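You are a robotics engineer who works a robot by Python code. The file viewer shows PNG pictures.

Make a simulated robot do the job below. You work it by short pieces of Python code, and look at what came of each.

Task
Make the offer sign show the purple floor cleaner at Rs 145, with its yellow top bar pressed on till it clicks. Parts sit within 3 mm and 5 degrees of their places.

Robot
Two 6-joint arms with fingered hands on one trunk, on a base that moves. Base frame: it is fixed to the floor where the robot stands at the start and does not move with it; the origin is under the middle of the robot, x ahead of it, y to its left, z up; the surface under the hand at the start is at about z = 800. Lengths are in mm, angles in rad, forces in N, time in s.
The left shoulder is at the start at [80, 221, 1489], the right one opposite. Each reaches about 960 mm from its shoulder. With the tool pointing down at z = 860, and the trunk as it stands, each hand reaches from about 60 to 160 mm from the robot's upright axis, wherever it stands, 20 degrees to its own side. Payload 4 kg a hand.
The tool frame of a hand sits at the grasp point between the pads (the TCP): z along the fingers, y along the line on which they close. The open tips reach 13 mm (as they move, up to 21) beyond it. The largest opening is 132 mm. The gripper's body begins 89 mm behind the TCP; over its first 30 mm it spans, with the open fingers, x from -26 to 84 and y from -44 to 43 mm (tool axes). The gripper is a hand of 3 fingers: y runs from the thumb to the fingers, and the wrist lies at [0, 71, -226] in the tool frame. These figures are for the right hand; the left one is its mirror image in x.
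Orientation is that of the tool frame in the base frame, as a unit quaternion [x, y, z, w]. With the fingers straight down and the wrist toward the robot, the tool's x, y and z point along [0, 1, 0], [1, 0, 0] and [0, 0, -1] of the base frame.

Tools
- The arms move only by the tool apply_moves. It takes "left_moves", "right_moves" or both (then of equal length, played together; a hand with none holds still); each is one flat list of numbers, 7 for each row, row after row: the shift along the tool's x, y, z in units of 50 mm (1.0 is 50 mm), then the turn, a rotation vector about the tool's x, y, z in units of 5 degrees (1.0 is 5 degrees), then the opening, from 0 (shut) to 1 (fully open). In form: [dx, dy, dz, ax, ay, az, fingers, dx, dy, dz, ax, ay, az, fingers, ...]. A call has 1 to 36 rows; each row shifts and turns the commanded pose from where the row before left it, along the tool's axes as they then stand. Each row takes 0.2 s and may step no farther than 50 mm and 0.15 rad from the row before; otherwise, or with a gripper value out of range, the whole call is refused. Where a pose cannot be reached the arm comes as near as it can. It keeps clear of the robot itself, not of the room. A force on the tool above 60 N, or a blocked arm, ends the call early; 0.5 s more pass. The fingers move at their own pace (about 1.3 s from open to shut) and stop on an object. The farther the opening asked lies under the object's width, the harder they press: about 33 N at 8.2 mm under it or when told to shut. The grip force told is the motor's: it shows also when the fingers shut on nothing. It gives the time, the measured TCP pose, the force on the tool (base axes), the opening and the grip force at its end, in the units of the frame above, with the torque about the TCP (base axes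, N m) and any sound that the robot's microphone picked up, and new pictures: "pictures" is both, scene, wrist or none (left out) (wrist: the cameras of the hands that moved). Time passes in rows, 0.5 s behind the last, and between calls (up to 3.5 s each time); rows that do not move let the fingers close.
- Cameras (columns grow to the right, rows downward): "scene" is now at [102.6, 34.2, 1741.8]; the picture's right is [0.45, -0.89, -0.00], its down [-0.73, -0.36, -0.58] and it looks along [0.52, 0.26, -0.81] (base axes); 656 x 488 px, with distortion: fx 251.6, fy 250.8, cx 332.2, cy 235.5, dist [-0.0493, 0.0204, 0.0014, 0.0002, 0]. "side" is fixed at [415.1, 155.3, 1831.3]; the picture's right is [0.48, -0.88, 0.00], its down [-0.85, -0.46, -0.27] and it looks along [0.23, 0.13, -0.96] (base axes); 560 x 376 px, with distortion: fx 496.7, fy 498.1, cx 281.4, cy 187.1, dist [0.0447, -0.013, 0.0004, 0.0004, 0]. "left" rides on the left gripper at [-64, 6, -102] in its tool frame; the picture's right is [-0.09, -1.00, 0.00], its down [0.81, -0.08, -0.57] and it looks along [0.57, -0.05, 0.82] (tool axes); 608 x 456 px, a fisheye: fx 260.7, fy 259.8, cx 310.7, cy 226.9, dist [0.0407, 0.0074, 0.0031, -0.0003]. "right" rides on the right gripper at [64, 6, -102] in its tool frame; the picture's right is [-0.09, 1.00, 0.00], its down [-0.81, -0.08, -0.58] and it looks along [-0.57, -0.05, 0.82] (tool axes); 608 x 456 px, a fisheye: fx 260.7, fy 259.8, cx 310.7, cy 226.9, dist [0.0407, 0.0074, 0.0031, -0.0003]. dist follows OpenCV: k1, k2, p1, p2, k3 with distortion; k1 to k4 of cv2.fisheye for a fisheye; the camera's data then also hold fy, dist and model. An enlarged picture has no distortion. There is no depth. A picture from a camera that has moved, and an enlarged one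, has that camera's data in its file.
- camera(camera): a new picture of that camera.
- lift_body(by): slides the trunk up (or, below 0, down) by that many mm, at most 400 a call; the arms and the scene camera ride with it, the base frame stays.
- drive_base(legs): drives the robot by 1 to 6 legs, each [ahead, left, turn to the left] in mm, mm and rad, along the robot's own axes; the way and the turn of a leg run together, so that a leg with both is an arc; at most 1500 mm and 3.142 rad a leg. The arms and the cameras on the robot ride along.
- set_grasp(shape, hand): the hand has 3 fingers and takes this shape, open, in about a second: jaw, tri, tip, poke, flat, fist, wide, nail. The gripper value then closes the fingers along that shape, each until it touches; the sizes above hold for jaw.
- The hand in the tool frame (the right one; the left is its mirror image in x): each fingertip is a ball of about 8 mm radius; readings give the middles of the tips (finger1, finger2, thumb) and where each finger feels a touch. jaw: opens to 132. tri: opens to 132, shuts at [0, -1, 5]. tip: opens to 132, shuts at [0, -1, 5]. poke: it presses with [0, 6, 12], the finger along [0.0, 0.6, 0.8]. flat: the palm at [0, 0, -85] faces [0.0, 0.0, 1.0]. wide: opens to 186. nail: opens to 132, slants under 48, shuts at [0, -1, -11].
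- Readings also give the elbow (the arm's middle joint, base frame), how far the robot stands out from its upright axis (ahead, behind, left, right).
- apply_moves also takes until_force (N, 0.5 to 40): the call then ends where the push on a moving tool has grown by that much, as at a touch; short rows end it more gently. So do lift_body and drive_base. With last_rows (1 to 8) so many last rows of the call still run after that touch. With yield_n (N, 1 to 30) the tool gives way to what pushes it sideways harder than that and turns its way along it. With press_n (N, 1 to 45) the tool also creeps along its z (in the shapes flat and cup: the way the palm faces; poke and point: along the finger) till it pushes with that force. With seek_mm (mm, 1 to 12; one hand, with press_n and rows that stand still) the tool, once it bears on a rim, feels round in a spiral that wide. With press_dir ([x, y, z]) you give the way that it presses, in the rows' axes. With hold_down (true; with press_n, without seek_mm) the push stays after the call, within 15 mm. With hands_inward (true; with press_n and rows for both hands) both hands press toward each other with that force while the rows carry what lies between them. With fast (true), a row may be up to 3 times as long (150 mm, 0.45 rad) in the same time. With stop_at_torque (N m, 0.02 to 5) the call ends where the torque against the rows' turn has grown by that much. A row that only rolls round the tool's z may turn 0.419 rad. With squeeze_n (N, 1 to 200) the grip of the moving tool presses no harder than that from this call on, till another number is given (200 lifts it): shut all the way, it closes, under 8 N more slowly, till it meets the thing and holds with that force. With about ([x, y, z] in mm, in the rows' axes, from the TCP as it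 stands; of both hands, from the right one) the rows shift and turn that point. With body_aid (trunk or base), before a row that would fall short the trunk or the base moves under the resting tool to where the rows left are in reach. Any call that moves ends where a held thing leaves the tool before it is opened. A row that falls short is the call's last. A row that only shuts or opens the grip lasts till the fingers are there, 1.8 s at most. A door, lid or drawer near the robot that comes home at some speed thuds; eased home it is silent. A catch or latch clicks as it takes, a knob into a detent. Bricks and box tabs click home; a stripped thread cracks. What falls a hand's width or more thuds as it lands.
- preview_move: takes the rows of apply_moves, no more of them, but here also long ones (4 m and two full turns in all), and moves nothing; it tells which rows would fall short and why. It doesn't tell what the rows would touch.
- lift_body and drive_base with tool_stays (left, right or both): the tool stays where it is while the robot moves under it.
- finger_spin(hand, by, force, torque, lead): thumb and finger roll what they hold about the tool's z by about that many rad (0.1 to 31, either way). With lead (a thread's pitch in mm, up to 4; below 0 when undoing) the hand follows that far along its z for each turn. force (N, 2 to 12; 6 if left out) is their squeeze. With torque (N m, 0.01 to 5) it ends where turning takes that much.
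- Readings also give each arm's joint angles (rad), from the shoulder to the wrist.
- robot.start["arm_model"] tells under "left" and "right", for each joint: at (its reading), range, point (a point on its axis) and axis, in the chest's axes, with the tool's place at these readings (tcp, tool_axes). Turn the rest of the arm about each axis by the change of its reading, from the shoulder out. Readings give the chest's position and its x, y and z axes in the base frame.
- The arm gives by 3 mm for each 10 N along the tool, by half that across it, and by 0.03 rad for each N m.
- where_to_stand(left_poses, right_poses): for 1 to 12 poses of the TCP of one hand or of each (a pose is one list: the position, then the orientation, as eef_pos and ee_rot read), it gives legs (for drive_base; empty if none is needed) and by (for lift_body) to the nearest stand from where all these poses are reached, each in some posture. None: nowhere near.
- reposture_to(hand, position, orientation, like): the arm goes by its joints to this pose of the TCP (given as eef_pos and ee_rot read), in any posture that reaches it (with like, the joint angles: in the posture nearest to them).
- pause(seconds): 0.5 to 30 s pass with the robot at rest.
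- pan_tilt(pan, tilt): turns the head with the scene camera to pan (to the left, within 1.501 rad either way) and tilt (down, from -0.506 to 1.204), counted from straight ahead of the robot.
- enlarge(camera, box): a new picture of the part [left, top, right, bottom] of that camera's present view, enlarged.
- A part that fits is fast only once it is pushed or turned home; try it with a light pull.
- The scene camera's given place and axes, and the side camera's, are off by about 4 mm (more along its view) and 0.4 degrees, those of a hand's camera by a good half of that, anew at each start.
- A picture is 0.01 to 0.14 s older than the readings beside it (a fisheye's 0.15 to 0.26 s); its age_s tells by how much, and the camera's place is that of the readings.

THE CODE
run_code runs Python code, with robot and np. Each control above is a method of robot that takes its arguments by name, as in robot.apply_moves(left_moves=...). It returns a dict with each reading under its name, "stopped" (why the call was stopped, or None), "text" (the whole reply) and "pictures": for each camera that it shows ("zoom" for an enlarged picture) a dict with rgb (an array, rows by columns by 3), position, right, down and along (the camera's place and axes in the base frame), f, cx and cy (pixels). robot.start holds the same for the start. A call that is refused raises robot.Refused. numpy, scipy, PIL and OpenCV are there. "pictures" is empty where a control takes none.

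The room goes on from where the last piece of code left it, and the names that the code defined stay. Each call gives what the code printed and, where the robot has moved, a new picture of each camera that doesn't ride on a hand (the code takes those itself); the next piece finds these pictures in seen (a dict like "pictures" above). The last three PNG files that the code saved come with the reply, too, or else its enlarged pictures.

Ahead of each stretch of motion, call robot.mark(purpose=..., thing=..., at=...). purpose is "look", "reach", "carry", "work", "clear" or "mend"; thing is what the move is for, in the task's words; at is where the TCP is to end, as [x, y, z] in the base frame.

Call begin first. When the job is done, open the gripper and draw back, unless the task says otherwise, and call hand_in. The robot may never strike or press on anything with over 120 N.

Request:
begin()

```text
The code runs in /workdir/runs/start0.
time_s: 0.0
left_eef_pos: [728.6, 221.2, 988.8]
left_ee_rot: [0.685, 0.685, 0.175, 0.175]
left_ft_force: [0.2, 0.4, -0.4]
left_ft_torque: [0.0, 0.02, 0.0]
left_finger_gap: 131.8
left_finger_force: 0.0
left_shape: jaw
left_fingertips: [[-11.8, 73.8, 5.4], [12.2, 73.9, 5.6], [0.8, -75.2, 4.7]]
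left_joint angles: [0.0, 0.639, 0.0, 1.077, 0.0, -1.911, 0.0]
left_elbow: [334.3, 221.0, 1211.1]
right_eef_pos: [649.2, -24.2, 986.3]
right_ee_rot: [0.707, 0.707, 0.0, 0.0]
right_ft_force: [0.2, -0.1, -0.4]
right_ft_torque: [0.02, 0.01, 0.01]
right_finger_gap: 131.9
right_finger_force: 0.2
right_shape: jaw
right_fingertips: [[12.3, 73.5, 5.1], [-11.9, 73.8, 5.1], [-0.1, -74.7, 4.0]]
right_joint angles: [-0.3, 1.018, 0.0, 0.335, 0.211, -2.018, 0.326]
right_elbow: [403.0, -122.0, 1326.1]
trunk travel left (down, up): [-742.0, 98.0]
robot x, y, heading: [-0.7, 0.7, 0.002]
stands out: [807.0, 290.0, 293.0, 310.0]
chest position: [5.9, 0.9, 1489.9]
chest axes: [[1.0, 0.0, -0.0039], [0.0, 1.0, -0.0006], [0.0039, 0.0006, 1.0]]
head pan, tilt: [0.466, 0.944]
at 0 s; pictures: scene, side
```

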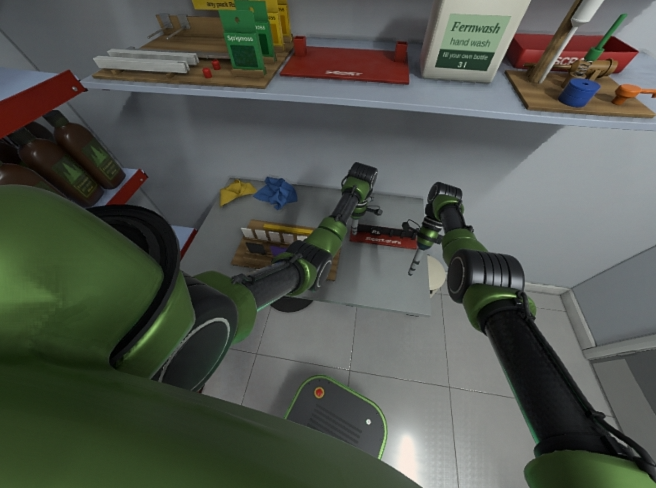

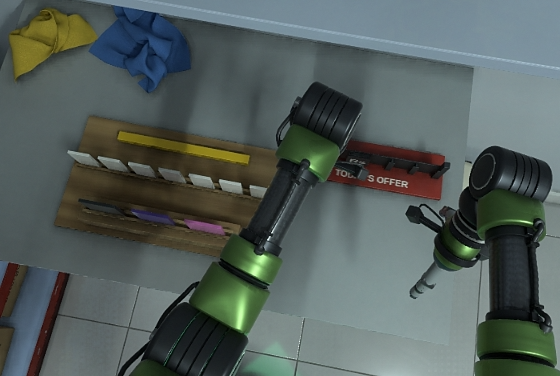

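```python
from PIL import Image
import json
def sv(p,n):
    Image.fromarray(p['rgb']).save(n)
print(robot.start.keys())
for k,v in robot.start['pictures'].items():
    print(k,{a:b for a,b in v.items() if a!='rgb'})
a=robot.enlarge(camera='side',box=[50,100,290,270]); sv(a['pictures']['zoom'],'a.png')
print({a_:b for a_,b in a['pictures']['zoom'].items() if a_!='rgb'}, a['pictures']['zoom']['rgb'].shape)
a=robot.camera(camera='left'); sv(a['pictures']['left'],'b.png')
a=robot.camera(camera='right'); sv(a['pictures']['right'],'c.png')
print(robot.start['arm_model'])
```

```text
dict_keys(['stopped', 'text', 'time_s', 'left_eef_pos', 'left_ee_rot', 'left_ft_force', 'left_ft_torque', 'left_finger_gap', 'left_finger_force', 'left_shape', 'left_fingertips', 'left_joint angles', 'left_elbow', 'right_eef_pos', 'right_ee_rot', 'right_ft_force', 'right_ft_torque', 'right_finger_gap', 'right_finger_force', 'right_shape', 'right_fingertips', 'right_joint angles', 'right_elbow', 'trunk travel left (down, up)', 'robot x, y, heading', 'stands out', 'chest position', 'chest axes', 'head pan, tilt', 'pictures', 'arm_model'])
scene {'position': array([ 102.6,   34.2, 1741.8]), 'right': array([ 0.4486, -0.8937, -0.0012]), 'down': array([-0.7261, -0.3637, -0.5835]), 'along': array([ 0.5211,  0.2627, -0.8121]), 'f': 251.6, 'cx': 332.2, 'cy': 235.5, 'fy': 250.8, 'dist': array([-0.0493,  0.0204,  0.0014,  0.0002,  0.    ]), 'model': 'radial', 'age_s': 0.024}
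right {'position': array([ 654.4,   39.3, 1087.8]), 'right': array([ 0.9957, -0.0929, -0.0019]), 'down': array([-0.0749, -0.8146,  0.5752]), 'along': array([-0.0551, -0.5726, -0.818 ]), 'f': 260.7, 'cx': 310.7, 'cy': 226.9, 'fy': 259.8, 'dist': array([ 0.0407,  0.0074,  0.0031, -0.0003]), 'model': 'fisheye', 'age_s': 0.175}
left {'position': array([ 685.6,  157.2, 1080.2]), 'right': array([-0.8742, -0.0937, -0.4763]), 'down': array([-0.3425,  0.8145,  0.4684]), 'along': array([ 0.3441,  0.5726, -0.7442]), 'f': 260.7, 'cx': 310.7, 'cy': 226.9, 'fy': 259.8, 'dist': array([ 0.0407,  0.0074,  0.0031, -0.0003]), 'model': 'fisheye', 'age_s': 0.21}
side {'position': array([ 415.1,  155.3, 1831.3]), 'right': array([ 0.476 , -0.8794,  0.    ]), 'down': array([-0.8477, -0.4589, -0.2661]), 'along': array([ 0.234 ,  0.1267, -0.964 ]), 'f': 496.7, 'cx': 281.4, 'cy': 187.1, 'fy': 498.1, 'dist': array([ 0.0447, -0.013 ,  0.0004,  0.0004,  0.    ]), 'model': 'radial', 'age_s': 0.016}
{'position': array([ 415.1,  155.3, 1831.3]), 'right': array([ 0.476 , -0.8794,  0.    ]), 'down': array([-0.8477, -0.4589, -0.2661]), 'along': array([ 0.234 ,  0.1267, -0.964 ]), 'f': 1101.5, 'cx': 524.9, 'cy': 192.3, 'age_s': 0.016} (375, 560, 3)
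{'left': {'at': [0.0, 0.63809, 0.0, 1.07687, 0.0, -1.91044, 0.00017], 'range': [[-1.8675, 1.8675], [-1.15192, 2.16421], [0.0, 0.0], [0.03491, 2.56563], [-2.86234, 2.86234], [-2.00713, 2.00713], [-3.00197, 3.00197]], 'point': [[73.9, 219.9, 104.2], [74.3, 219.9, 0.6], [141.6, 220.0, -89.5], [329.2, 220.1, -277.1], [443.0, 220.1, -298.4], [673.0, 220.1, -264.1], [659.7, 220.2, -332.9]], 'axis': [[-0.0039, -0.0006, 1.0], [0.0001, -1.0, -0.0006], [0.0, 0.0, 0.0], [0.0001, -1.0, -0.0006], [-0.9891, 0.0, -0.1475], [0.0001, -1.0, -0.0006], [0.1904, -0.0006, 0.9817]], 'slides': [False, False, False, False, False, False, False], 'tcp': [720.7, 220.3, -495.7], 'tool_axes': [[-0.0002, 1.0, 0.0006], [0.8744, -0.0001, 0.4852], [0.4852, 0.0006, -0.8744]]}, 'right': {'at': [-0.30002, 1.01788, 0.0, 0.3351, 0.21136, -2.01778, 0.32568], 'range': [[-1.8675, 1.8675], [-1.15192, 2.16421], [0.0, 0.0], [0.03491, 2.56563], [-2.86234, 2.86234], [-2.00713, 2.00713], [-3.00197, 3.00197]], 'point': [[73.9, -221.8, 103.9], [74.3, -221.7, 0.3], [165.9, -193.4, -58.4], [398.8, -121.4, -163.0], [493.3, -92.2, -223.4], [710.4, -25.1, -272.8], [665.7, -25.1, -326.6]], 'axis': [[0.0039, 0.0006, -1.0], [0.2955, -0.9553, 0.0006], [0.0, 0.0, 0.0], [0.2955, -0.9553, 0.0006], [0.9336, 0.2887, -0.2124], [0.2464, -0.9473, -0.2045], [-0.6382, 0.0002, -0.7699]], 'slides': [False, False, False, False, False, False, False], 'tcp': [641.0, -25.0, -498.8], 'tool_axes': [[-0.0001, 1.0, 0.0004], [1.0, 0.0001, 0.006], [0.006, 0.0004, -1.0]]}}
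at 0 s; pictures: a.png, b.png, c.png
```

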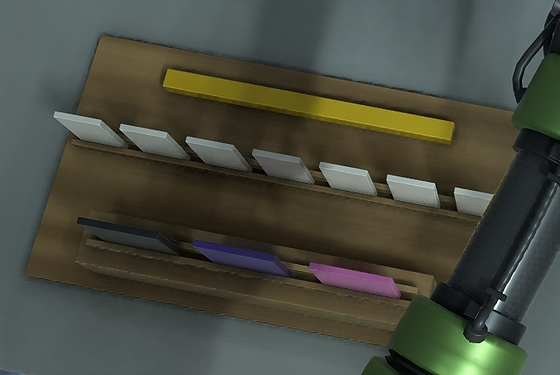

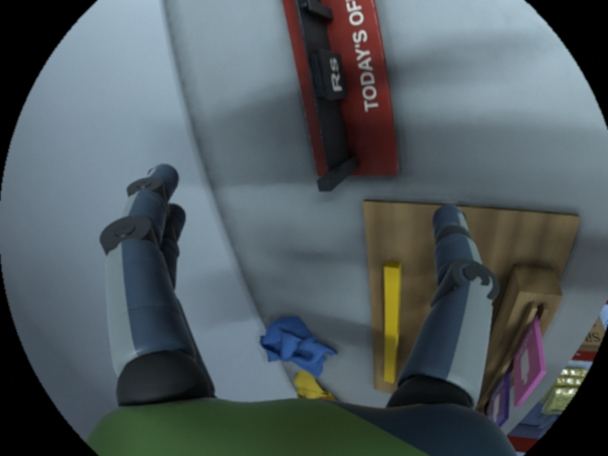

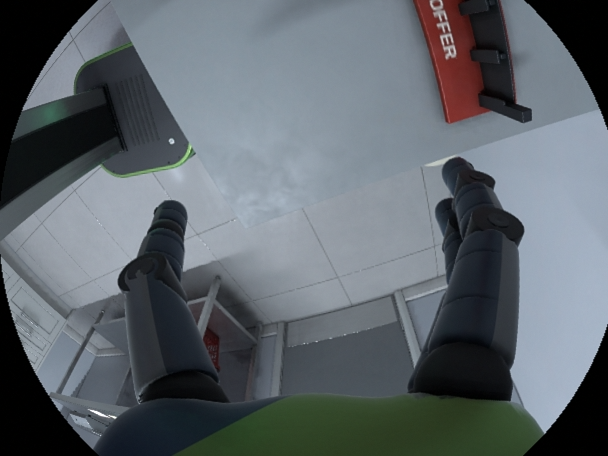

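```python
Z={}
def zoom(cam,box,n,scale=2):
    a=robot.enlarge(camera=cam,box=box); p=a['pictures']['zoom']; Z[n]=p
    im=Image.fromarray(p['rgb']); 
    if scale!=1: im=im.resize((int(im.width*scale),int(im.height*scale)),Image.BICUBIC)
    im.save(n+'.png'); return p
zoom('scene',[220,205,350,295],'s1',1.5)
zoom('scene',[335,205,435,265],'s2',1.5)
zoom('side',[320,125,470,215],'d2',2)
```

```text
at 0 s; pictures: s1.png, s2.png, d2.png
```

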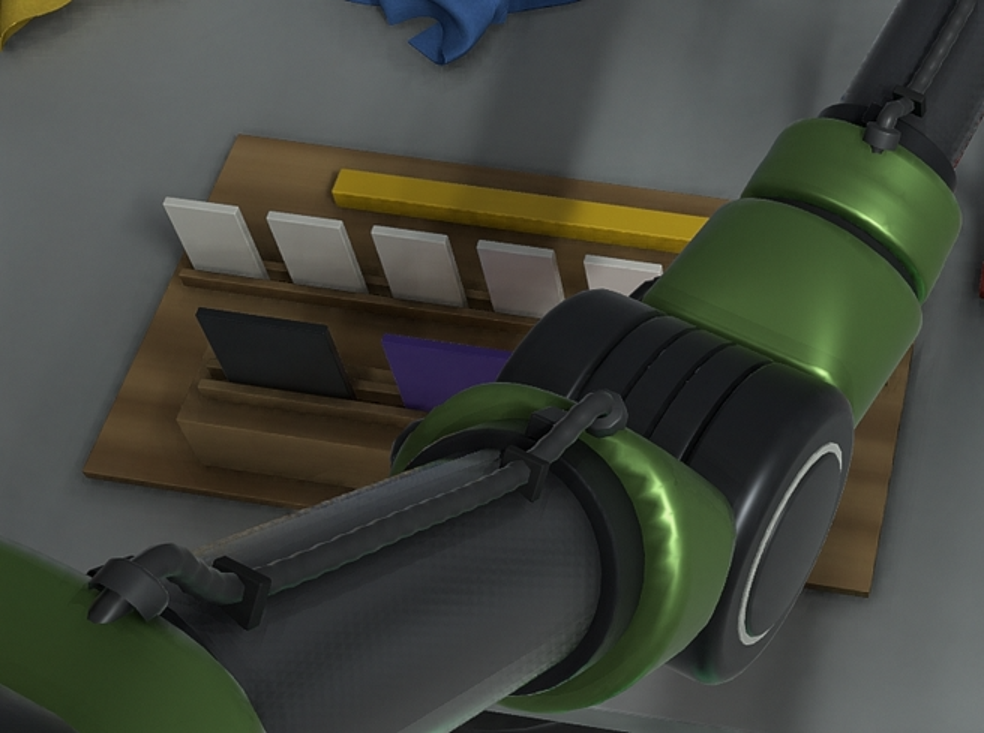

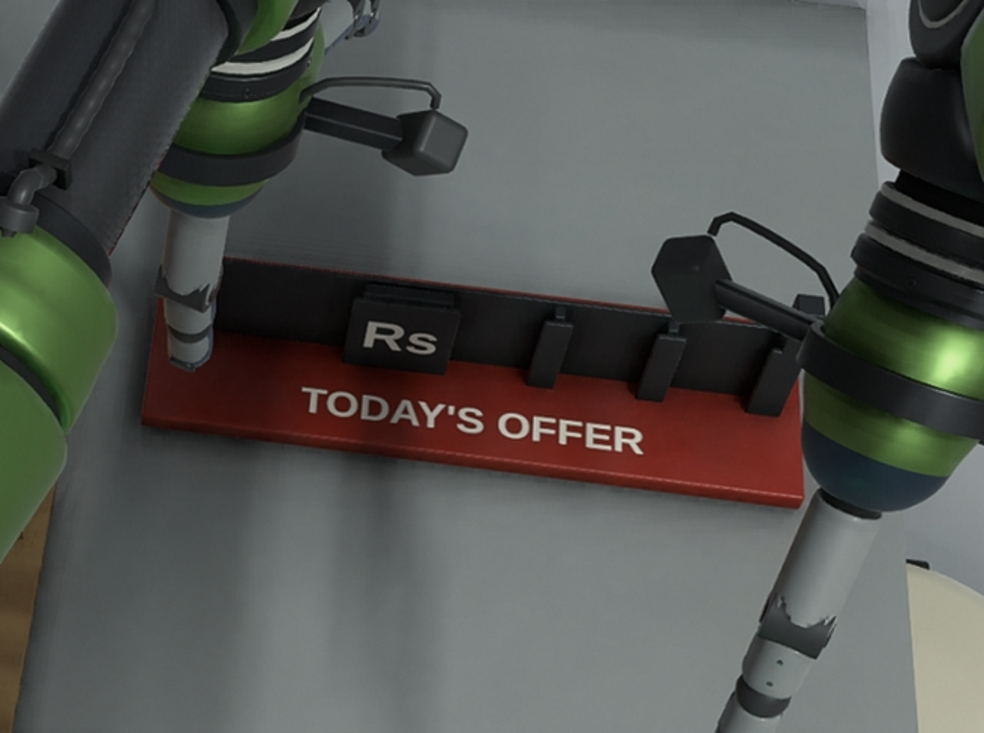

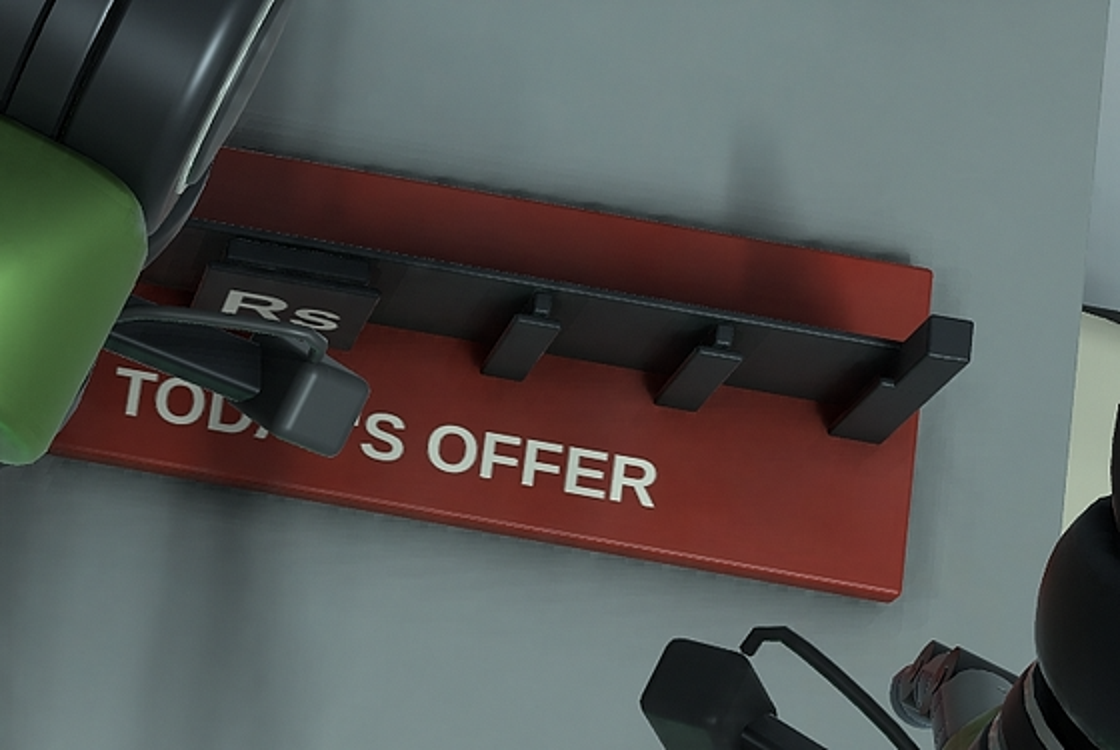

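```python
zoom('left',[440,250,608,440],'l1',1.5)
zoom('left',[260,0,430,210],'l2',1.5)
zoom('right',[400,0,560,140],'r1',1.5)
```

```text
at 0 s; pictures: l1.png, l2.png, r1.png
```

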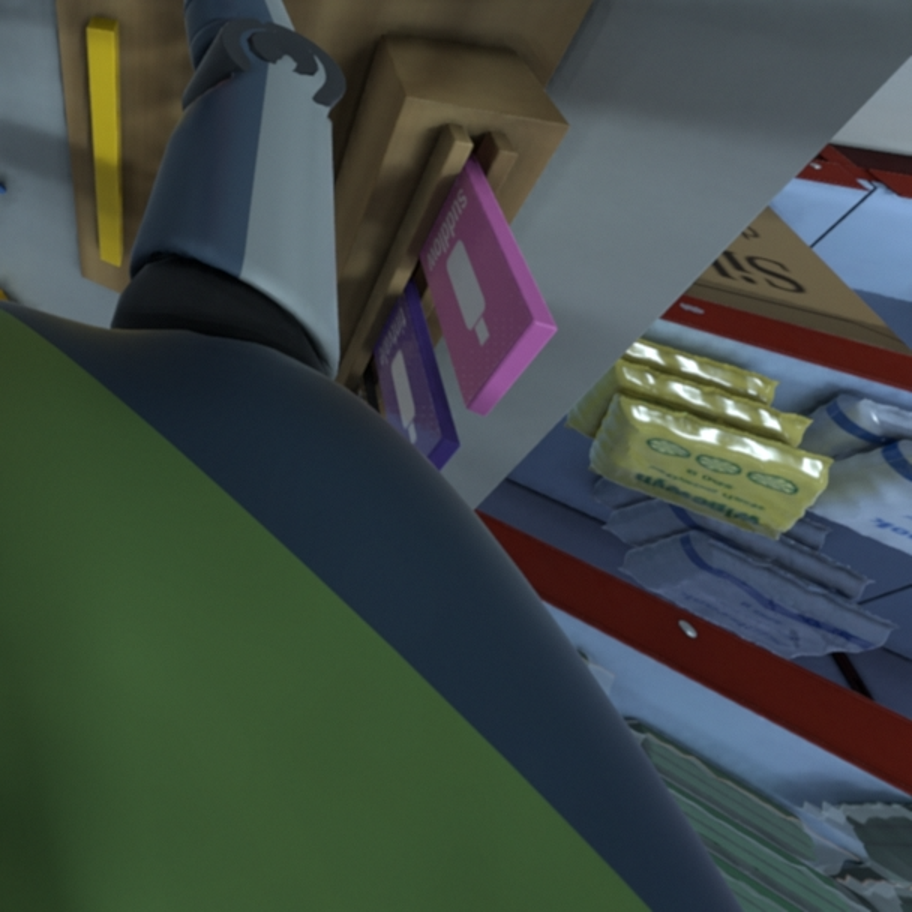

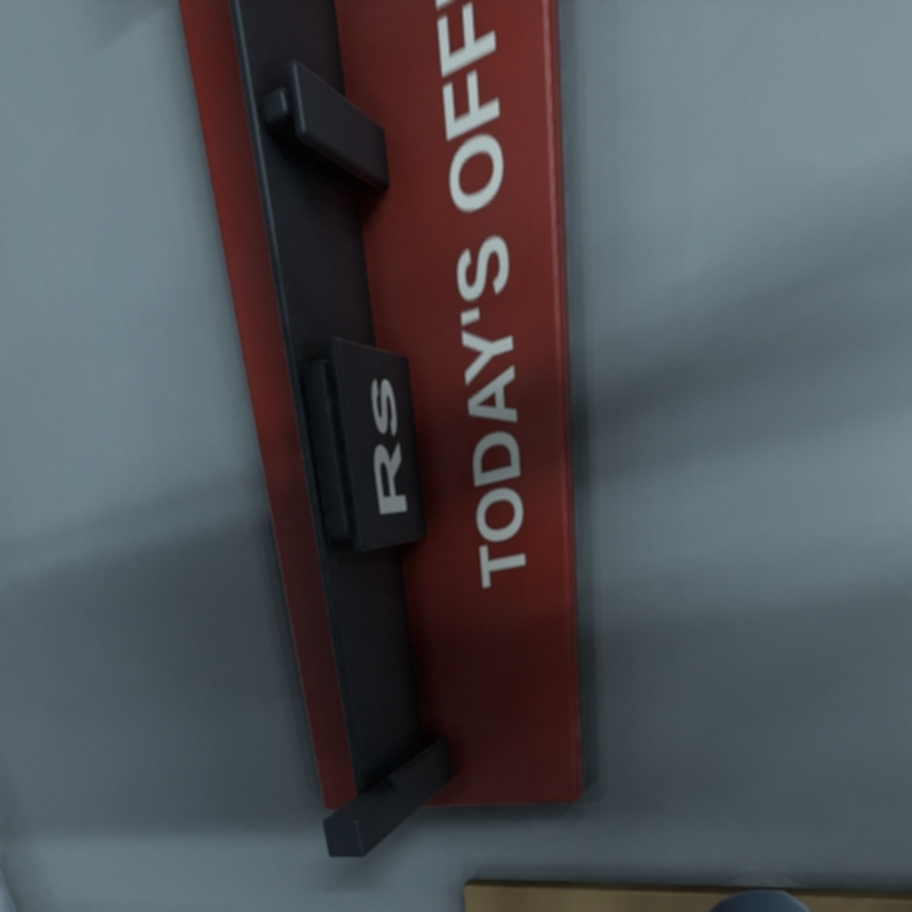

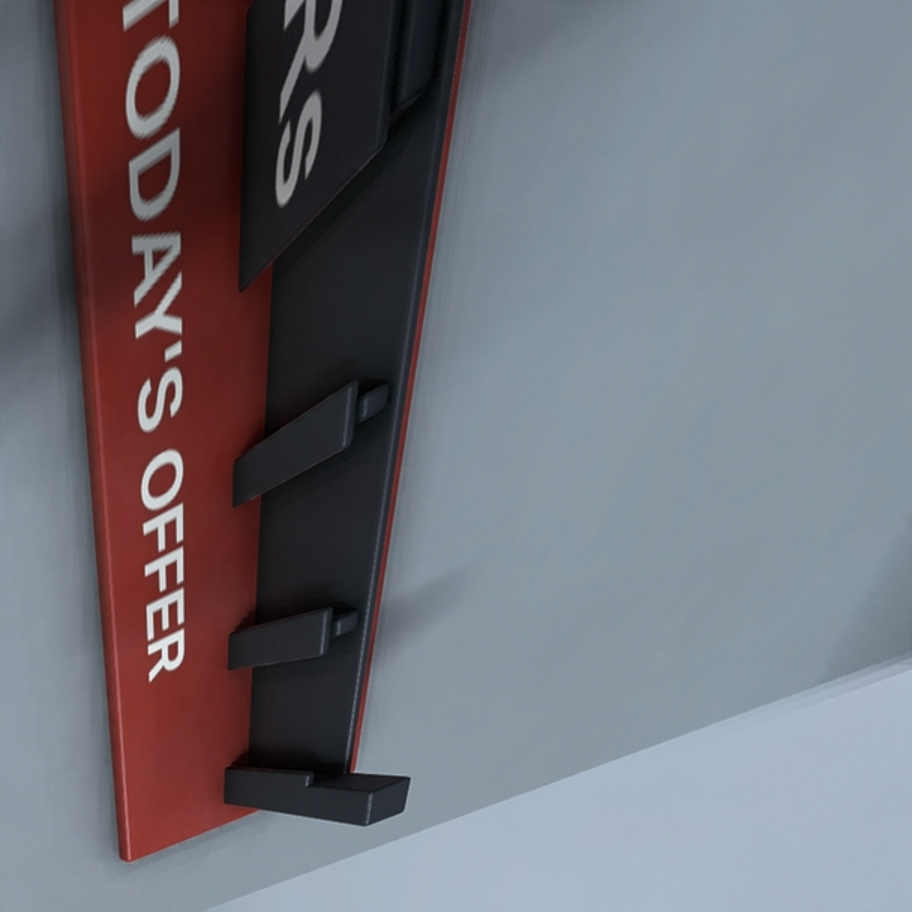

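```python
import cv2
from scipy.spatial.transform import Rotation as Rot
from scipy.optimize import least_squares
from PIL import ImageDraw
np.set_printoptions(precision=3,suppress=True,linewidth=160)
def camR(p): 
    R=np.array([p['right'],p['down'],p['along']],float).T
    U,_,Vt=np.linalg.svd(R); return U@Vt
def ray(p,u,v):
    fx=p['f']; fy=p.get('fy',fx)
    K=np.array([[fx,0,p['cx']],[0,fy,p['cy']],[0,0,1.]])
    pt=np.array([[[u,v]]],float)
    if p.get('model')=='fisheye':
        x=(u-p['cx'])/fx;y=(v-p['cy'])/fy; td=np.hypot(x,y); th=td;k=p['dist']
        for i in range(20): th=td/(1+k[0]*th**2+k[1]*th**4+k[2]*th**6+k[3]*th**8)
        d=np.array([np.sin(th)*x/max(td,1e-9),np.sin(th)*y/max(td,1e-9),np.cos(th)])
    elif p.get('model')=='radial':
        x,y=cv2.undistortPoints(pt,K,np.array(p['dist'],float))[0,0]; d=np.array([x,y,1.])
    else: d=np.array([(u-p['cx'])/fx,(v-p['cy'])/fy,1.])
    d=camR(p)@d; return np.array(p['position'],float),d/np.linalg.norm(d)
def proj(p,X):
    X=np.atleast_2d(X).astype(float); c=(X-p['position'])@camR(p)
    fx=p['f']; fy=p.get('fy',fx)
    if p.get('model')=='fisheye':
        r=np.hypot(c[:,0],c[:,1]); th=np.arctan2(r,c[:,2]);k=p['dist']
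        td=th*(1+k[0]*th**2+k[1]*th**4+k[2]*th**6+k[3]*th**8); x=c[:,0]/r*td;y=c[:,1]/r*td
    else:
        x=c[:,0]/c[:,2];y=c[:,1]/c[:,2]
        if p.get('model')=='radial':
            k1,k2,p1,p2,k3=p['dist']; r2=x*x+y*y; g=1+k1*r2+k2*r2**2+k3*r2**3
            x,y=x*g+2*p1*x*y+p2*(r2+2*x*x), y*g+p1*(r2+2*y*y)+2*p2*x*y
    return np.c_[x*fx+p['cx'],y*fy+p['cy']]
def tri(rs):
    A=np.zeros((3,3));b=np.zeros(3)
    for o,d in rs:
        M=np.eye(3)-np.outer(d,d);A+=M;b+=M@o
    X=np.linalg.solve(A,b)
    return X,[round(float(np.linalg.norm(np.cross(X-o,d))),2) for o,d in rs]
def onz(r,z):
    o,d=r; return o+d*(z-o[2])/d[2]
SC={'s1':1.5,'s2':1.5,'d2':2,'l1':1.5,'l2':1.5,'r1':1.5}
def zr(n,u,v):
    s=SC[n]; return ray(Z[n],(u+.5)/s-.5,(v+.5)/s-.5)
_z=zoom
def zoom(cam,box,n,scale=2):
    SC[n]=scale; return _z(cam,box,n,scale)
# sign corners
print('front right top', tri([zr('s2',803,497),zr('d2',901,591),zr('r1',131,858)]))
print('front left top', tri([zr('s2',142,417),zr('l2',577,798)]))
print('right post top front-right', tri([zr('d2',970,359),zr('r1',366,824)]))
print('right post top front-left', tri([zr('d2',928,353),zr('r1',371,794)]))
print('right post top back-right', tri([zr('d2',973,321),zr('r1',404,812)]))
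print('right post top back-left', tri([zr('d2',932,316),zr('r1',410,777)]))
print('T1 front top left', tri([zr('d2',517,314),zr('r1',352,383),zr('l2',297,137),zr('s2',546,320)]))
print('T1 front bottom left', tri([zr('d2',481,373),zr('r1',235,462),zr('l2',384,190),zr('s2',527,385)]))
print('Rs bottom right', tri([zr('r1',240,291),zr('l2',408,358),zr('s2',445,374)]))
print('Rs top right', tri([zr('r1',382,147),zr('l2',335,340),zr('s2',460,310),zr('d2',379,295)]))
zoom('side',[55,125,150,189],'t1',2)
zoom('side',[125,135,220,199],'t2',2)
zoom('side',[185,145,280,209],'t3',2)
```

```text
front right top (array([802.459, -23.83 , 812.585]), [6.14, 7.12, 1.79])
front left top (array([716.079, 256.663, 805.358]), [1.07, 1.07])
right post top front-right (array([833.724,   2.461, 896.617]), [3.93, 3.93])
right post top front-left (array([830.244,  12.125, 896.81 ]), [4.62, 4.62])
right post top back-right (array([843.647,   5.553, 897.107]), [4.37, 4.37])
right post top back-left (array([840.689,  15.461, 895.985]), [4.32, 4.32])
T1 front top left (array([809.606, 107.285, 857.734]), [8.73, 1.84, 3.89, 5.04])
T1 front bottom left (array([809.426, 106.721, 808.059]), [9.31, 1.65, 4.28, 5.07])
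Rs bottom right (array([798.827, 140.51 , 809.169]), [1.45, 1.6, 2.4])
Rs top right (array([797.314, 143.195, 857.327]), [2.52, 2.34, 4.57, 8.92])
at 0 s; pictures: t1.png, t2.png, t3.png
```

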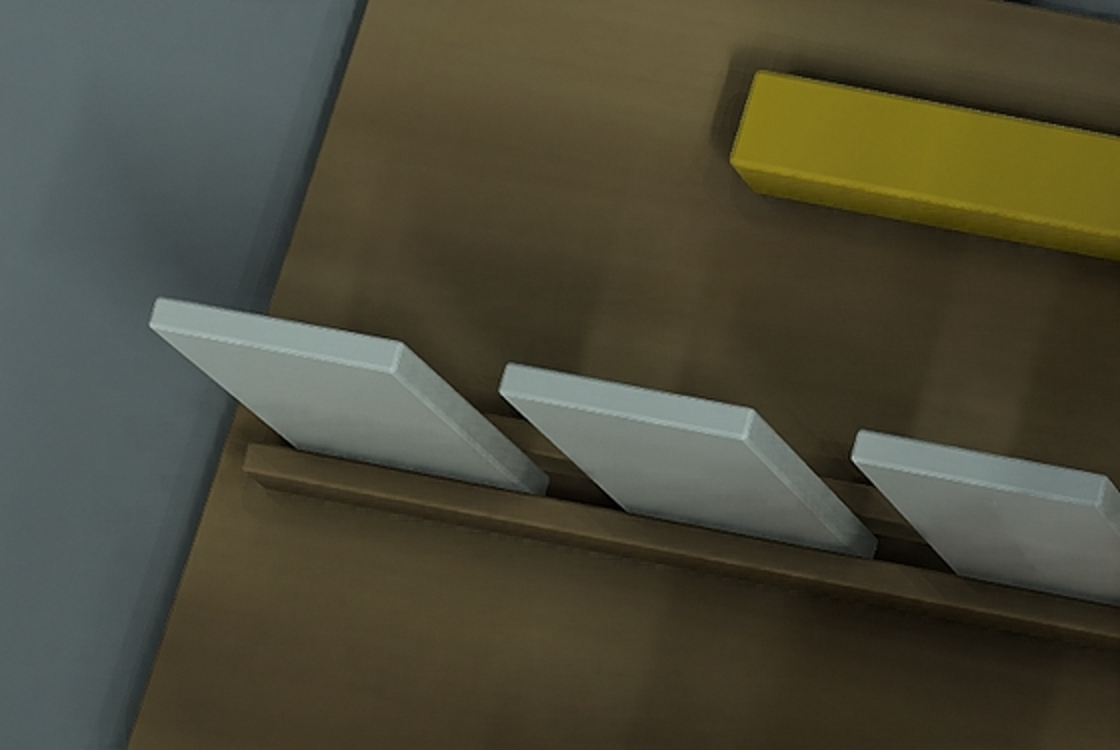

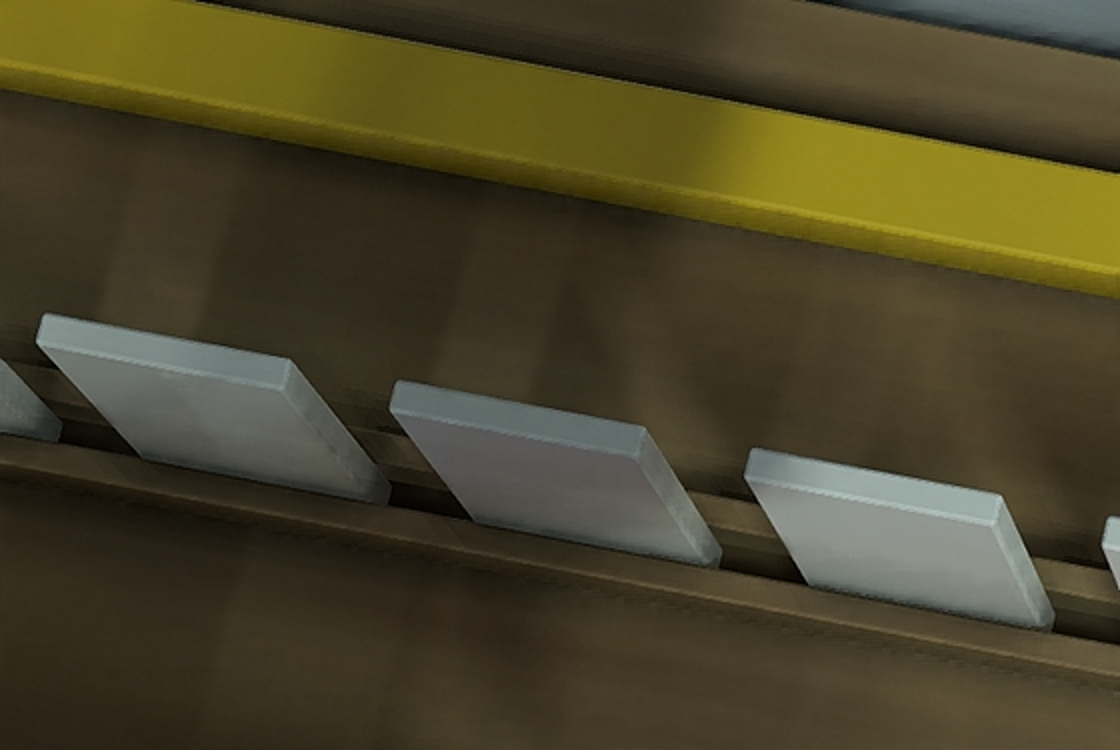

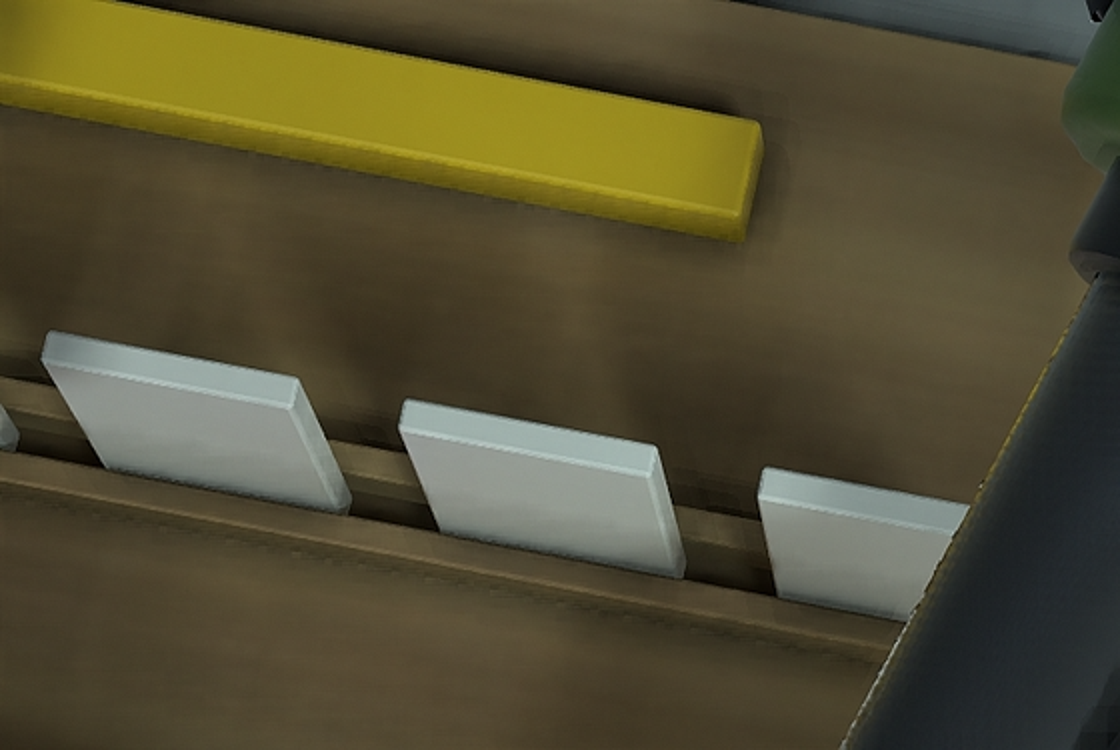

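```python
S0=robot.start['pictures']
print('tile1 top front left',tri([zr('t1',150,325),zr('s1',163,204)]))
print('tile1 top front right',tri([zr('t1',395,372),zr('s1',236,214)]))
print('tile2 tfl',tri([zr('t1',500,391),zr('s1',267,218)]))
print('tile2 tfr',tri([zr('t1',747,439),zr('s1',341,228)]))
print('tile3 tfl',tri([zr('t2',37,343),zr('s1',372,232)]))
print('tile3 tfr',tri([zr('t2',285,390),zr('s1',446,242)]))
print('tile4 tfl',tri([zr('t2',391,410),zr('s1',477,247)]))
print('tile4 tfr',tri([zr('t2',640,457),zr('s1',553,256)]))
print('bar left near top',tri([zr('t1',731,161),zr('s1',333,190)]))
print('bar left far top',tri([zr('t1',757,71),zr('s1',341,170)]))
zoom('side',[70,185,240,250],'c1',2)
zoom('scene',[60,0,660,140],'sh',1.5)
zoom('side',[0,0,560,376],'sd',2)
```

```text
tile1 top front left (array([505.198, 680.343, 892.225]), [5.61, 5.61])
tile1 top front right (array([518.031, 639.099, 892.032]), [5.77, 5.77])
tile2 tfl (array([523.664, 621.749, 891.838]), [5.74, 5.74])
tile2 tfr (array([536.379, 580.141, 892.089]), [5.89, 5.89])
tile3 tfl (array([541.65 , 562.541, 892.498]), [5.81, 5.81])
tile3 tfr (array([554.545, 521.535, 892.175]), [5.74, 5.74])
tile4 tfl (array([560.218, 504.728, 890.667]), [5.56, 5.56])
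tile4 tfr (array([572.901, 462.759, 892.364]), [5.78, 5.78])
bar left near top (array([586.409, 637.147, 836.378]), [6.14, 6.14])
bar left far top (array([604.158, 645.21 , 831.32 ]), [6.07, 6.07])
Traceback (most recent call last):
  File "code5", line 14, in <module>
    zoom('scene',[60,0,660,140],'sh',1.5)
    ~~~~^^^^^^^^^^^^^^^^^^^^^^^^^^^^^^^^^
  File "code4", line 47, in zoom
    SC[n]=scale; return _z(cam,box,n,scale)
                        ~~^^^^^^^^^^^^^^^^^
  File "code2", line 4, in zoom
    a=robot.enlarge(camera=cam,box=box); p=a['pictures']['zoom']; Z[n]=p
Refused: 660 is not a number from 0 to 656
at 0 s; pictures: c1.png
```

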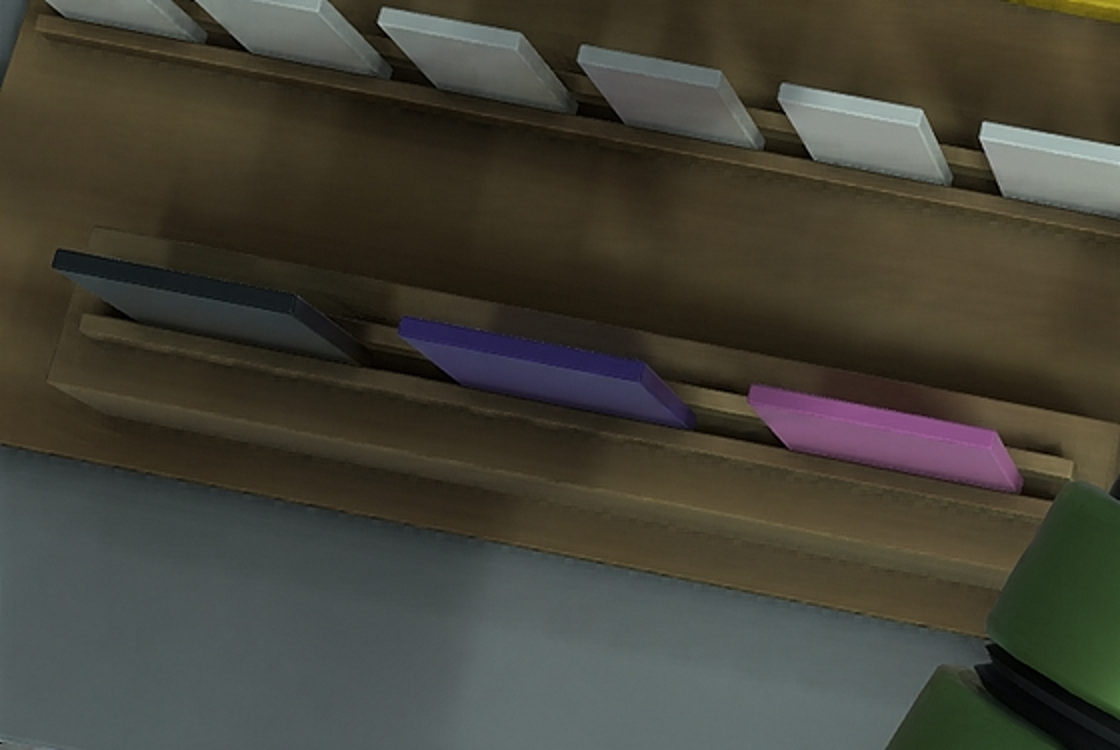

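```python
print('black tfl',tri([zr('c1',53,267),zr('s1',197,314)]))
print('black tfr',tri([zr('c1',292,312),zr('s1',326,331)]))
print('purple tfl',tri([zr('c1',399,335),zr('s1',381,341)]))
sc=robot.camera(camera='scene')['pictures']['scene']; sd=robot.camera(camera='side')['pictures']['side']
Z['sc']=sc;Z['sd']=sd;SC['sc']=2;SC['sd']=2
for n in ['sc','sd']:
    im=Image.fromarray(Z[n]['rgb']); im.resize((im.width*2,im.height*2),Image.BICUBIC).save(n+'.png')
```

```text
black tfl (array([432.523, 581.306, 942.447]), [5.37, 5.37])
black tfr (array([453.316, 515.813, 942.786]), [5.48, 5.48])
purple tfl (array([461.768, 487.651, 940.891]), [4.87, 4.87])
at 0 s; pictures: sc.png, sd.png
```

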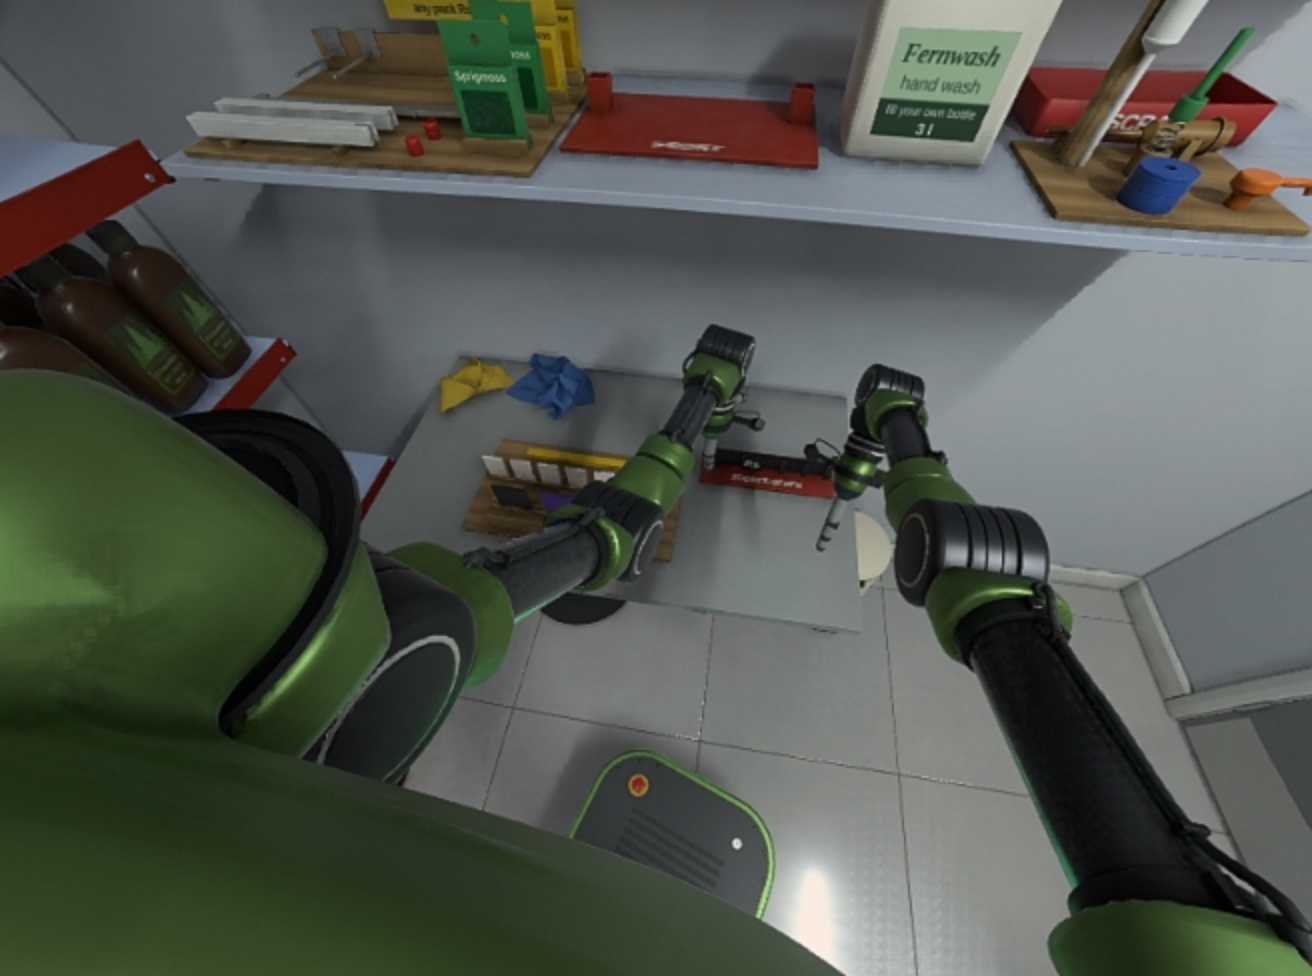

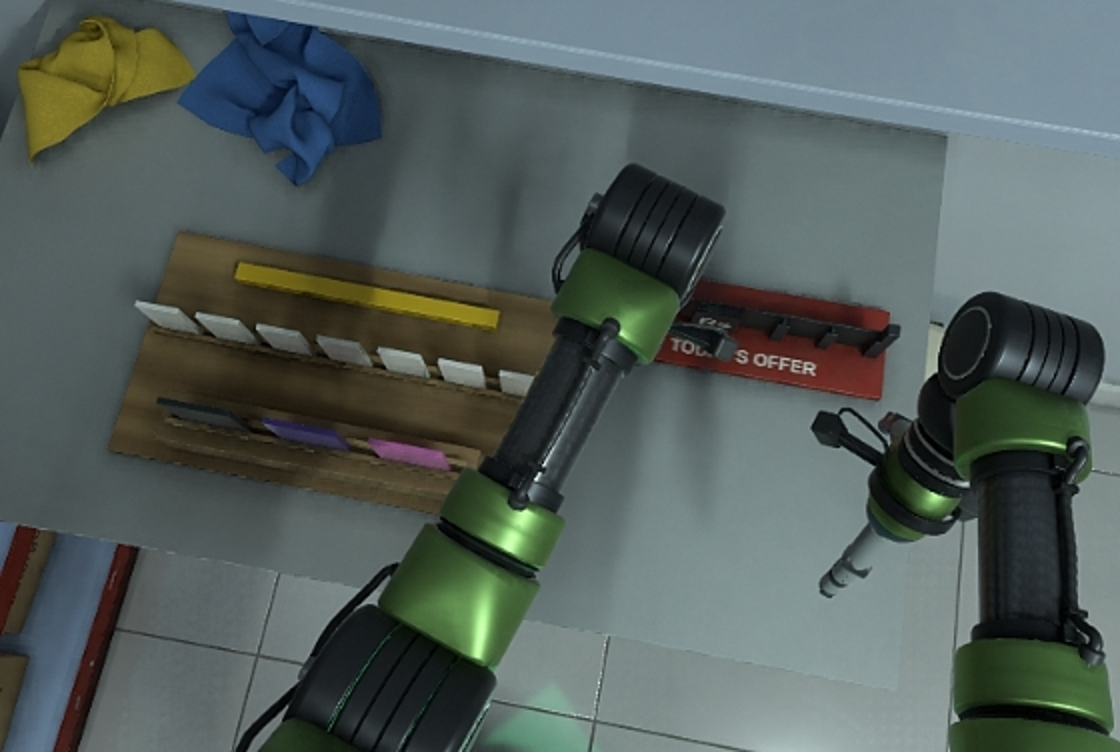

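```python
def plane(r1,r2):
    n=np.cross(r1[1],r2[1]);n/=np.linalg.norm(n);return n,n@r1[0]
n1,d1=plane(zr('sc',400,197),zr('sc',1200,251))
for uv in [(200,9),(1100,156)]:
    o,d=zr('sd',*uv); t=(d1-n1@o)/(n1@d); print('shelf lower edge',o+t*d)
for nm,uv in dict(fr=(860,630),br=(846,397),bl=(461,356),f2=(640,599)).items(): print(nm,onz(zr('sc',*uv),800))
for nm,uv in dict(fr=(896,688),f2=(10,524),r=(945,150),tray_bl=(178,232),tray_fl=(108,451)).items(): print(nm,onz(zr('sd',*uv),800))
AM=robot.start['arm_model']
def fk_c(h,q,pts=False):
    m=AM[h]; R=np.eye(3); t=np.zeros(3); P=[]
    for i in range(7):
        a=np.array(m['axis'][i],float); p=np.array(m['point'][i],float)
        P.append(R@p+t)
        if np.linalg.norm(a)<.5: continue
        Ri=Rot.from_rotvec(a/np.linalg.norm(a)*(q[i]-m['at'][i])).as_matrix()
        t=t+R@(p-Ri@p); R=R@Ri
    T=np.array(m['tool_axes']).T
    if pts: return R@np.array(m['tcp'])+t,R@T,np.array(P)
    return R@np.array(m['tcp'])+t,R@T
st=robot.start
CP=np.array(st['chest position']);CR=np.array(st['chest axes']).T
for h in ['left','right']:
    p,R=fk_c(h,st[h+'_joint angles']); print(CP+CR@p, st[h+'_eef_pos'], Rot.from_matrix(CR@R).as_quat())
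    print('last axis in tool',np.array(AM[h]['tool_axes'])@np.array(AM[h]['axis'][6]), 'wrist in tool',np.array(AM[h]['tool_axes'])@(np.array(AM[h]['point'][5])-AM[h]['tcp']))
```

```text
shelf lower edge [ 576.854  422.993 1451.906]
shelf lower edge [ 691.568   55.444 1458.104]
fr [ 541.359 -157.571  800.   ]
br [1131.983   25.309  800.   ]
bl [ 808.729 1028.938  800.   ]
f2 [410.278 244.356 800.   ]
fr [ 541.043 -148.169  800.   ]
f2 [257.641 713.023 800.   ]
r [1105.044   34.799  800.   ]
tray_bl [605.803 746.493 800.   ]
tray_fl [366.201 670.434 800.   ]
[725.019 220.887 991.868] [728.6, 221.2, 988.8] [0.685 0.685 0.176 0.176]
last axis in tool [-0.     0.643 -0.766] wrist in tool [  -0.052   70.663 -225.655]
[644.96  -24.528 988.668] [649.2, -24.2, 986.3] [0.707 0.707 0.    0.001]
last axis in tool [-0.    -0.643  0.766] wrist in tool [  -0.017   70.756 -225.584]
at 0 s; pictures: none, as the robot has not moved
```

```python
TH=np.radians(17.15)
Nn=np.array([np.cos(TH),np.sin(TH),0]);Ss=np.array([-np.sin(TH),np.cos(TH),0]);Zz=np.array([0,0,1.])
TB=np.c_[Nn,Ss,Zz]
def W(n,s,z): return TB@np.array([n,s,z],float)
def T(p): return np.asarray(p)@TB
R0=np.array([[0,1,0],[1,0,0],[0,0,-1.]])
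def Ry(yaw,tilt=0,roll=0):
    # yaw deg about vertical from "tool y = +n"; tilt about tool x (positive: fingers toward tool +y); roll about tool y
    return Rot.from_euler('z',TH+np.radians(yaw)).as_matrix()@R0@Rot.from_euler('x',-np.radians(tilt)).as_matrix()@Rot.from_euler('y',np.radians(roll)).as_matrix()
L1=np.hypot(254.9,277.7);L2=np.hypot(343.8,13.0)
def ik(sh,heading,p,R):
    # left arm, approx analytic. sh: shoulder pos. returns q(7), reach margin
    w=p+R@np.array([0,70.7,-225.6]); d=w-sh; r=np.hypot(d[0],d[1]); L=np.hypot(r,d[2])
    az=np.arctan2(d[1],d[0]); sl=np.arctan2(-d[2],r); Lc=min(L,L1+L2-1e-3)
    al=np.arccos((L1**2+Lc**2-L2**2)/(2*L1*Lc)); be=np.arccos((L2**2+Lc**2-L1**2)/(2*L2*Lc))
    q2=0.63809+(np.arctan2(277.7,254.9)-(sl+al)); q4=1.07687+(al+be)-(np.arctan2(277.7,254.9)+np.arctan2(13,343.8))
    a=sl-be-(np.arcsin(0.1475)-np.arctan2(13,343.8))
    f=np.array([np.cos(a)*np.cos(az),np.cos(a)*np.sin(az),-np.sin(a)]); e=np.array([np.sin(az),-np.cos(az),0])
    k=R@np.array([0,-0.643,0.766]); q6=-np.arccos(np.clip(f@k,-1,1))
    e2=np.cross(k,f); e2/=np.linalg.norm(e2)
    q5=np.arctan2(np.cross(e,e2)@(-f),e@e2)
    e3=-R[:,0]; q7=np.arctan2(np.cross(e2,e3)@(-k),e2@e3)
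    return np.array([az-heading,q2,0,q4,q5,q6,q7]),L1+L2-L
sh0=np.array([80,221,1489.])+[3,0,-2]
print(ik(sh0,0.002,np.array(st['left_eef_pos']),Rot.from_quat(st['left_ee_rot']).as_matrix()))
q,m=ik(sh0,0,W(750,100,900),Ry(-120));print(q,m); p,R=fk_c('left',q);print(T(CP+CR@p),Rot.from_matrix((CR@R).T@Ry(-120)).as_rotvec())
def marg(sh,p,R):
    q,m=ik(sh,0,p,R)
    return min(m/100+0.0, 2.007-abs(q[5]), abs(q[5])-0.15, 3.0-abs(q[6]), 2.86-abs(q[4]),2.56-q[3],q[1]+1.15)
items={'card':[(588,295,935,0),(588,295,960,0)]}
for i in range(7): items['t%d'%(i+1)]=[(687,478-61.5*i,885,0),(687,478-61.5*i,910,0)]
for nm,s in [('pc',-15),('p1',-115),('p3',-221)]: items[nm]=[(812,s,885,180),(812,s,955,180)]
items['bar180']=[(758,300,826,180),(758,300,860,180)]
items['bp180']=[(812,-113,900,180),(812,-113,930,180)]
zs=np.arange(1300,1590,10)
for ns in [260,320,380]:
  for ss in [-60,0,60,120]:
    out=[]
    for k,v in items.items():
        ok=[z for z in zs if min(marg(W(ns,ss,z),W(*x[:3]),Ry(x[3])) for x in v)>0.05]
        out.append('%s:%s'%(k,'%d-%d'%(ok[0]/10-100,ok[-1]/10-100) if ok else '--'))
    print(ns,ss,' '.join(out))
print(T(onz(zr('sc',585,623),0)),T(onz(zr('sc',541,600),0)),T(onz(zr('sc',640,750),200)),onz(zr('sc',640,750),200),onz(zr('sc',772,850),200))
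```

```text
(array([-0.002,  0.64 ,  0.   ,  1.068, -0.   , -1.91 , -0.   ]), np.float64(65.06225738831904))
[ 0.045  0.64   0.     0.79  -0.7   -1.293 -1.69 ] 29.916893783286923
[745.127 101.313 900.733] [0.001 0.004 0.   ]
260 -60 card:-- t1:-- t2:-- t3:-- t4:-- t5:53-53 t6:56-57 t7:-- pc:-- p1:-- p3:30-58 bar180:30-49 bp180:--
260 0 card:-- t1:-- t2:-- t3:-- t4:53-53 t5:56-57 t6:58-58 t7:-- pc:-- p1:34-58 p3:30-58 bar180:30-54 bp180:33-58
260 60 card:-- t1:-- t2:-- t3:53-53 t4:56-56 t5:58-58 t6:-- t7:-- pc:55-58 p1:30-58 p3:30-56 bar180:30-57 bp180:30-58
260 120 card:-- t1:-- t2:53-53 t3:56-56 t4:58-58 t5:-- t6:-- t7:-- pc:30-58 p1:30-58 p3:30-51 bar180:30-58 bp180:30-58
320 -60 card:-- t1:-- t2:-- t3:48-49 t4:53-55 t5:56-58 t6:-- t7:-- pc:-- p1:-- p3:30-58 bar180:30-54 bp180:--
320 0 card:-- t1:-- t2:48-49 t3:53-55 t4:56-58 t5:-- t6:-- t7:-- pc:-- p1:32-58 p3:30-58 bar180:30-58 bp180:30-58
320 60 card:-- t1:48-49 t2:53-55 t3:56-58 t4:-- t5:-- t6:-- t7:-- pc:51-58 p1:30-58 p3:30-58 bar180:30-58 bp180:30-58
320 120 card:-- t1:53-54 t2:56-58 t3:-- t4:-- t5:-- t6:-- t7:-- pc:30-58 p1:30-58 p3:30-57 bar180:30-58 bp180:30-58
380 -60 card:-- t1:38-39 t2:45-48 t3:51-55 t4:55-58 t5:58-58 t6:-- t7:-- pc:-- p1:-- p3:30-58 bar180:30-58 bp180:58-58
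380 0 card:-- t1:45-48 t2:51-55 t3:55-58 t4:58-58 t5:-- t6:-- t7:-- pc:-- p1:30-58 p3:30-58 bar180:30-58 bp180:30-58
380 60 card:-- t1:50-55 t2:55-58 t3:58-58 t4:-- t5:-- t6:-- t7:-- pc:45-58 p1:30-58 p3:30-58 bar180:30-58 bp180:30-58
380 120 card:-- t1:55-58 t2:58-58 t3:-- t4:-- t5:-- t6:-- t7:-- pc:30-58 p1:30-58 p3:30-58 bar180:30-58 bp180:30-58
[647.183 379.786  -0.   ] [702.558 558.601   0.   ] [266.727  99.665 200.   ] [225.478 173.885 200.   ] [ 175.412 -224.259  200.   ]
at 0 s; pictures: none, as the robot has not moved
```

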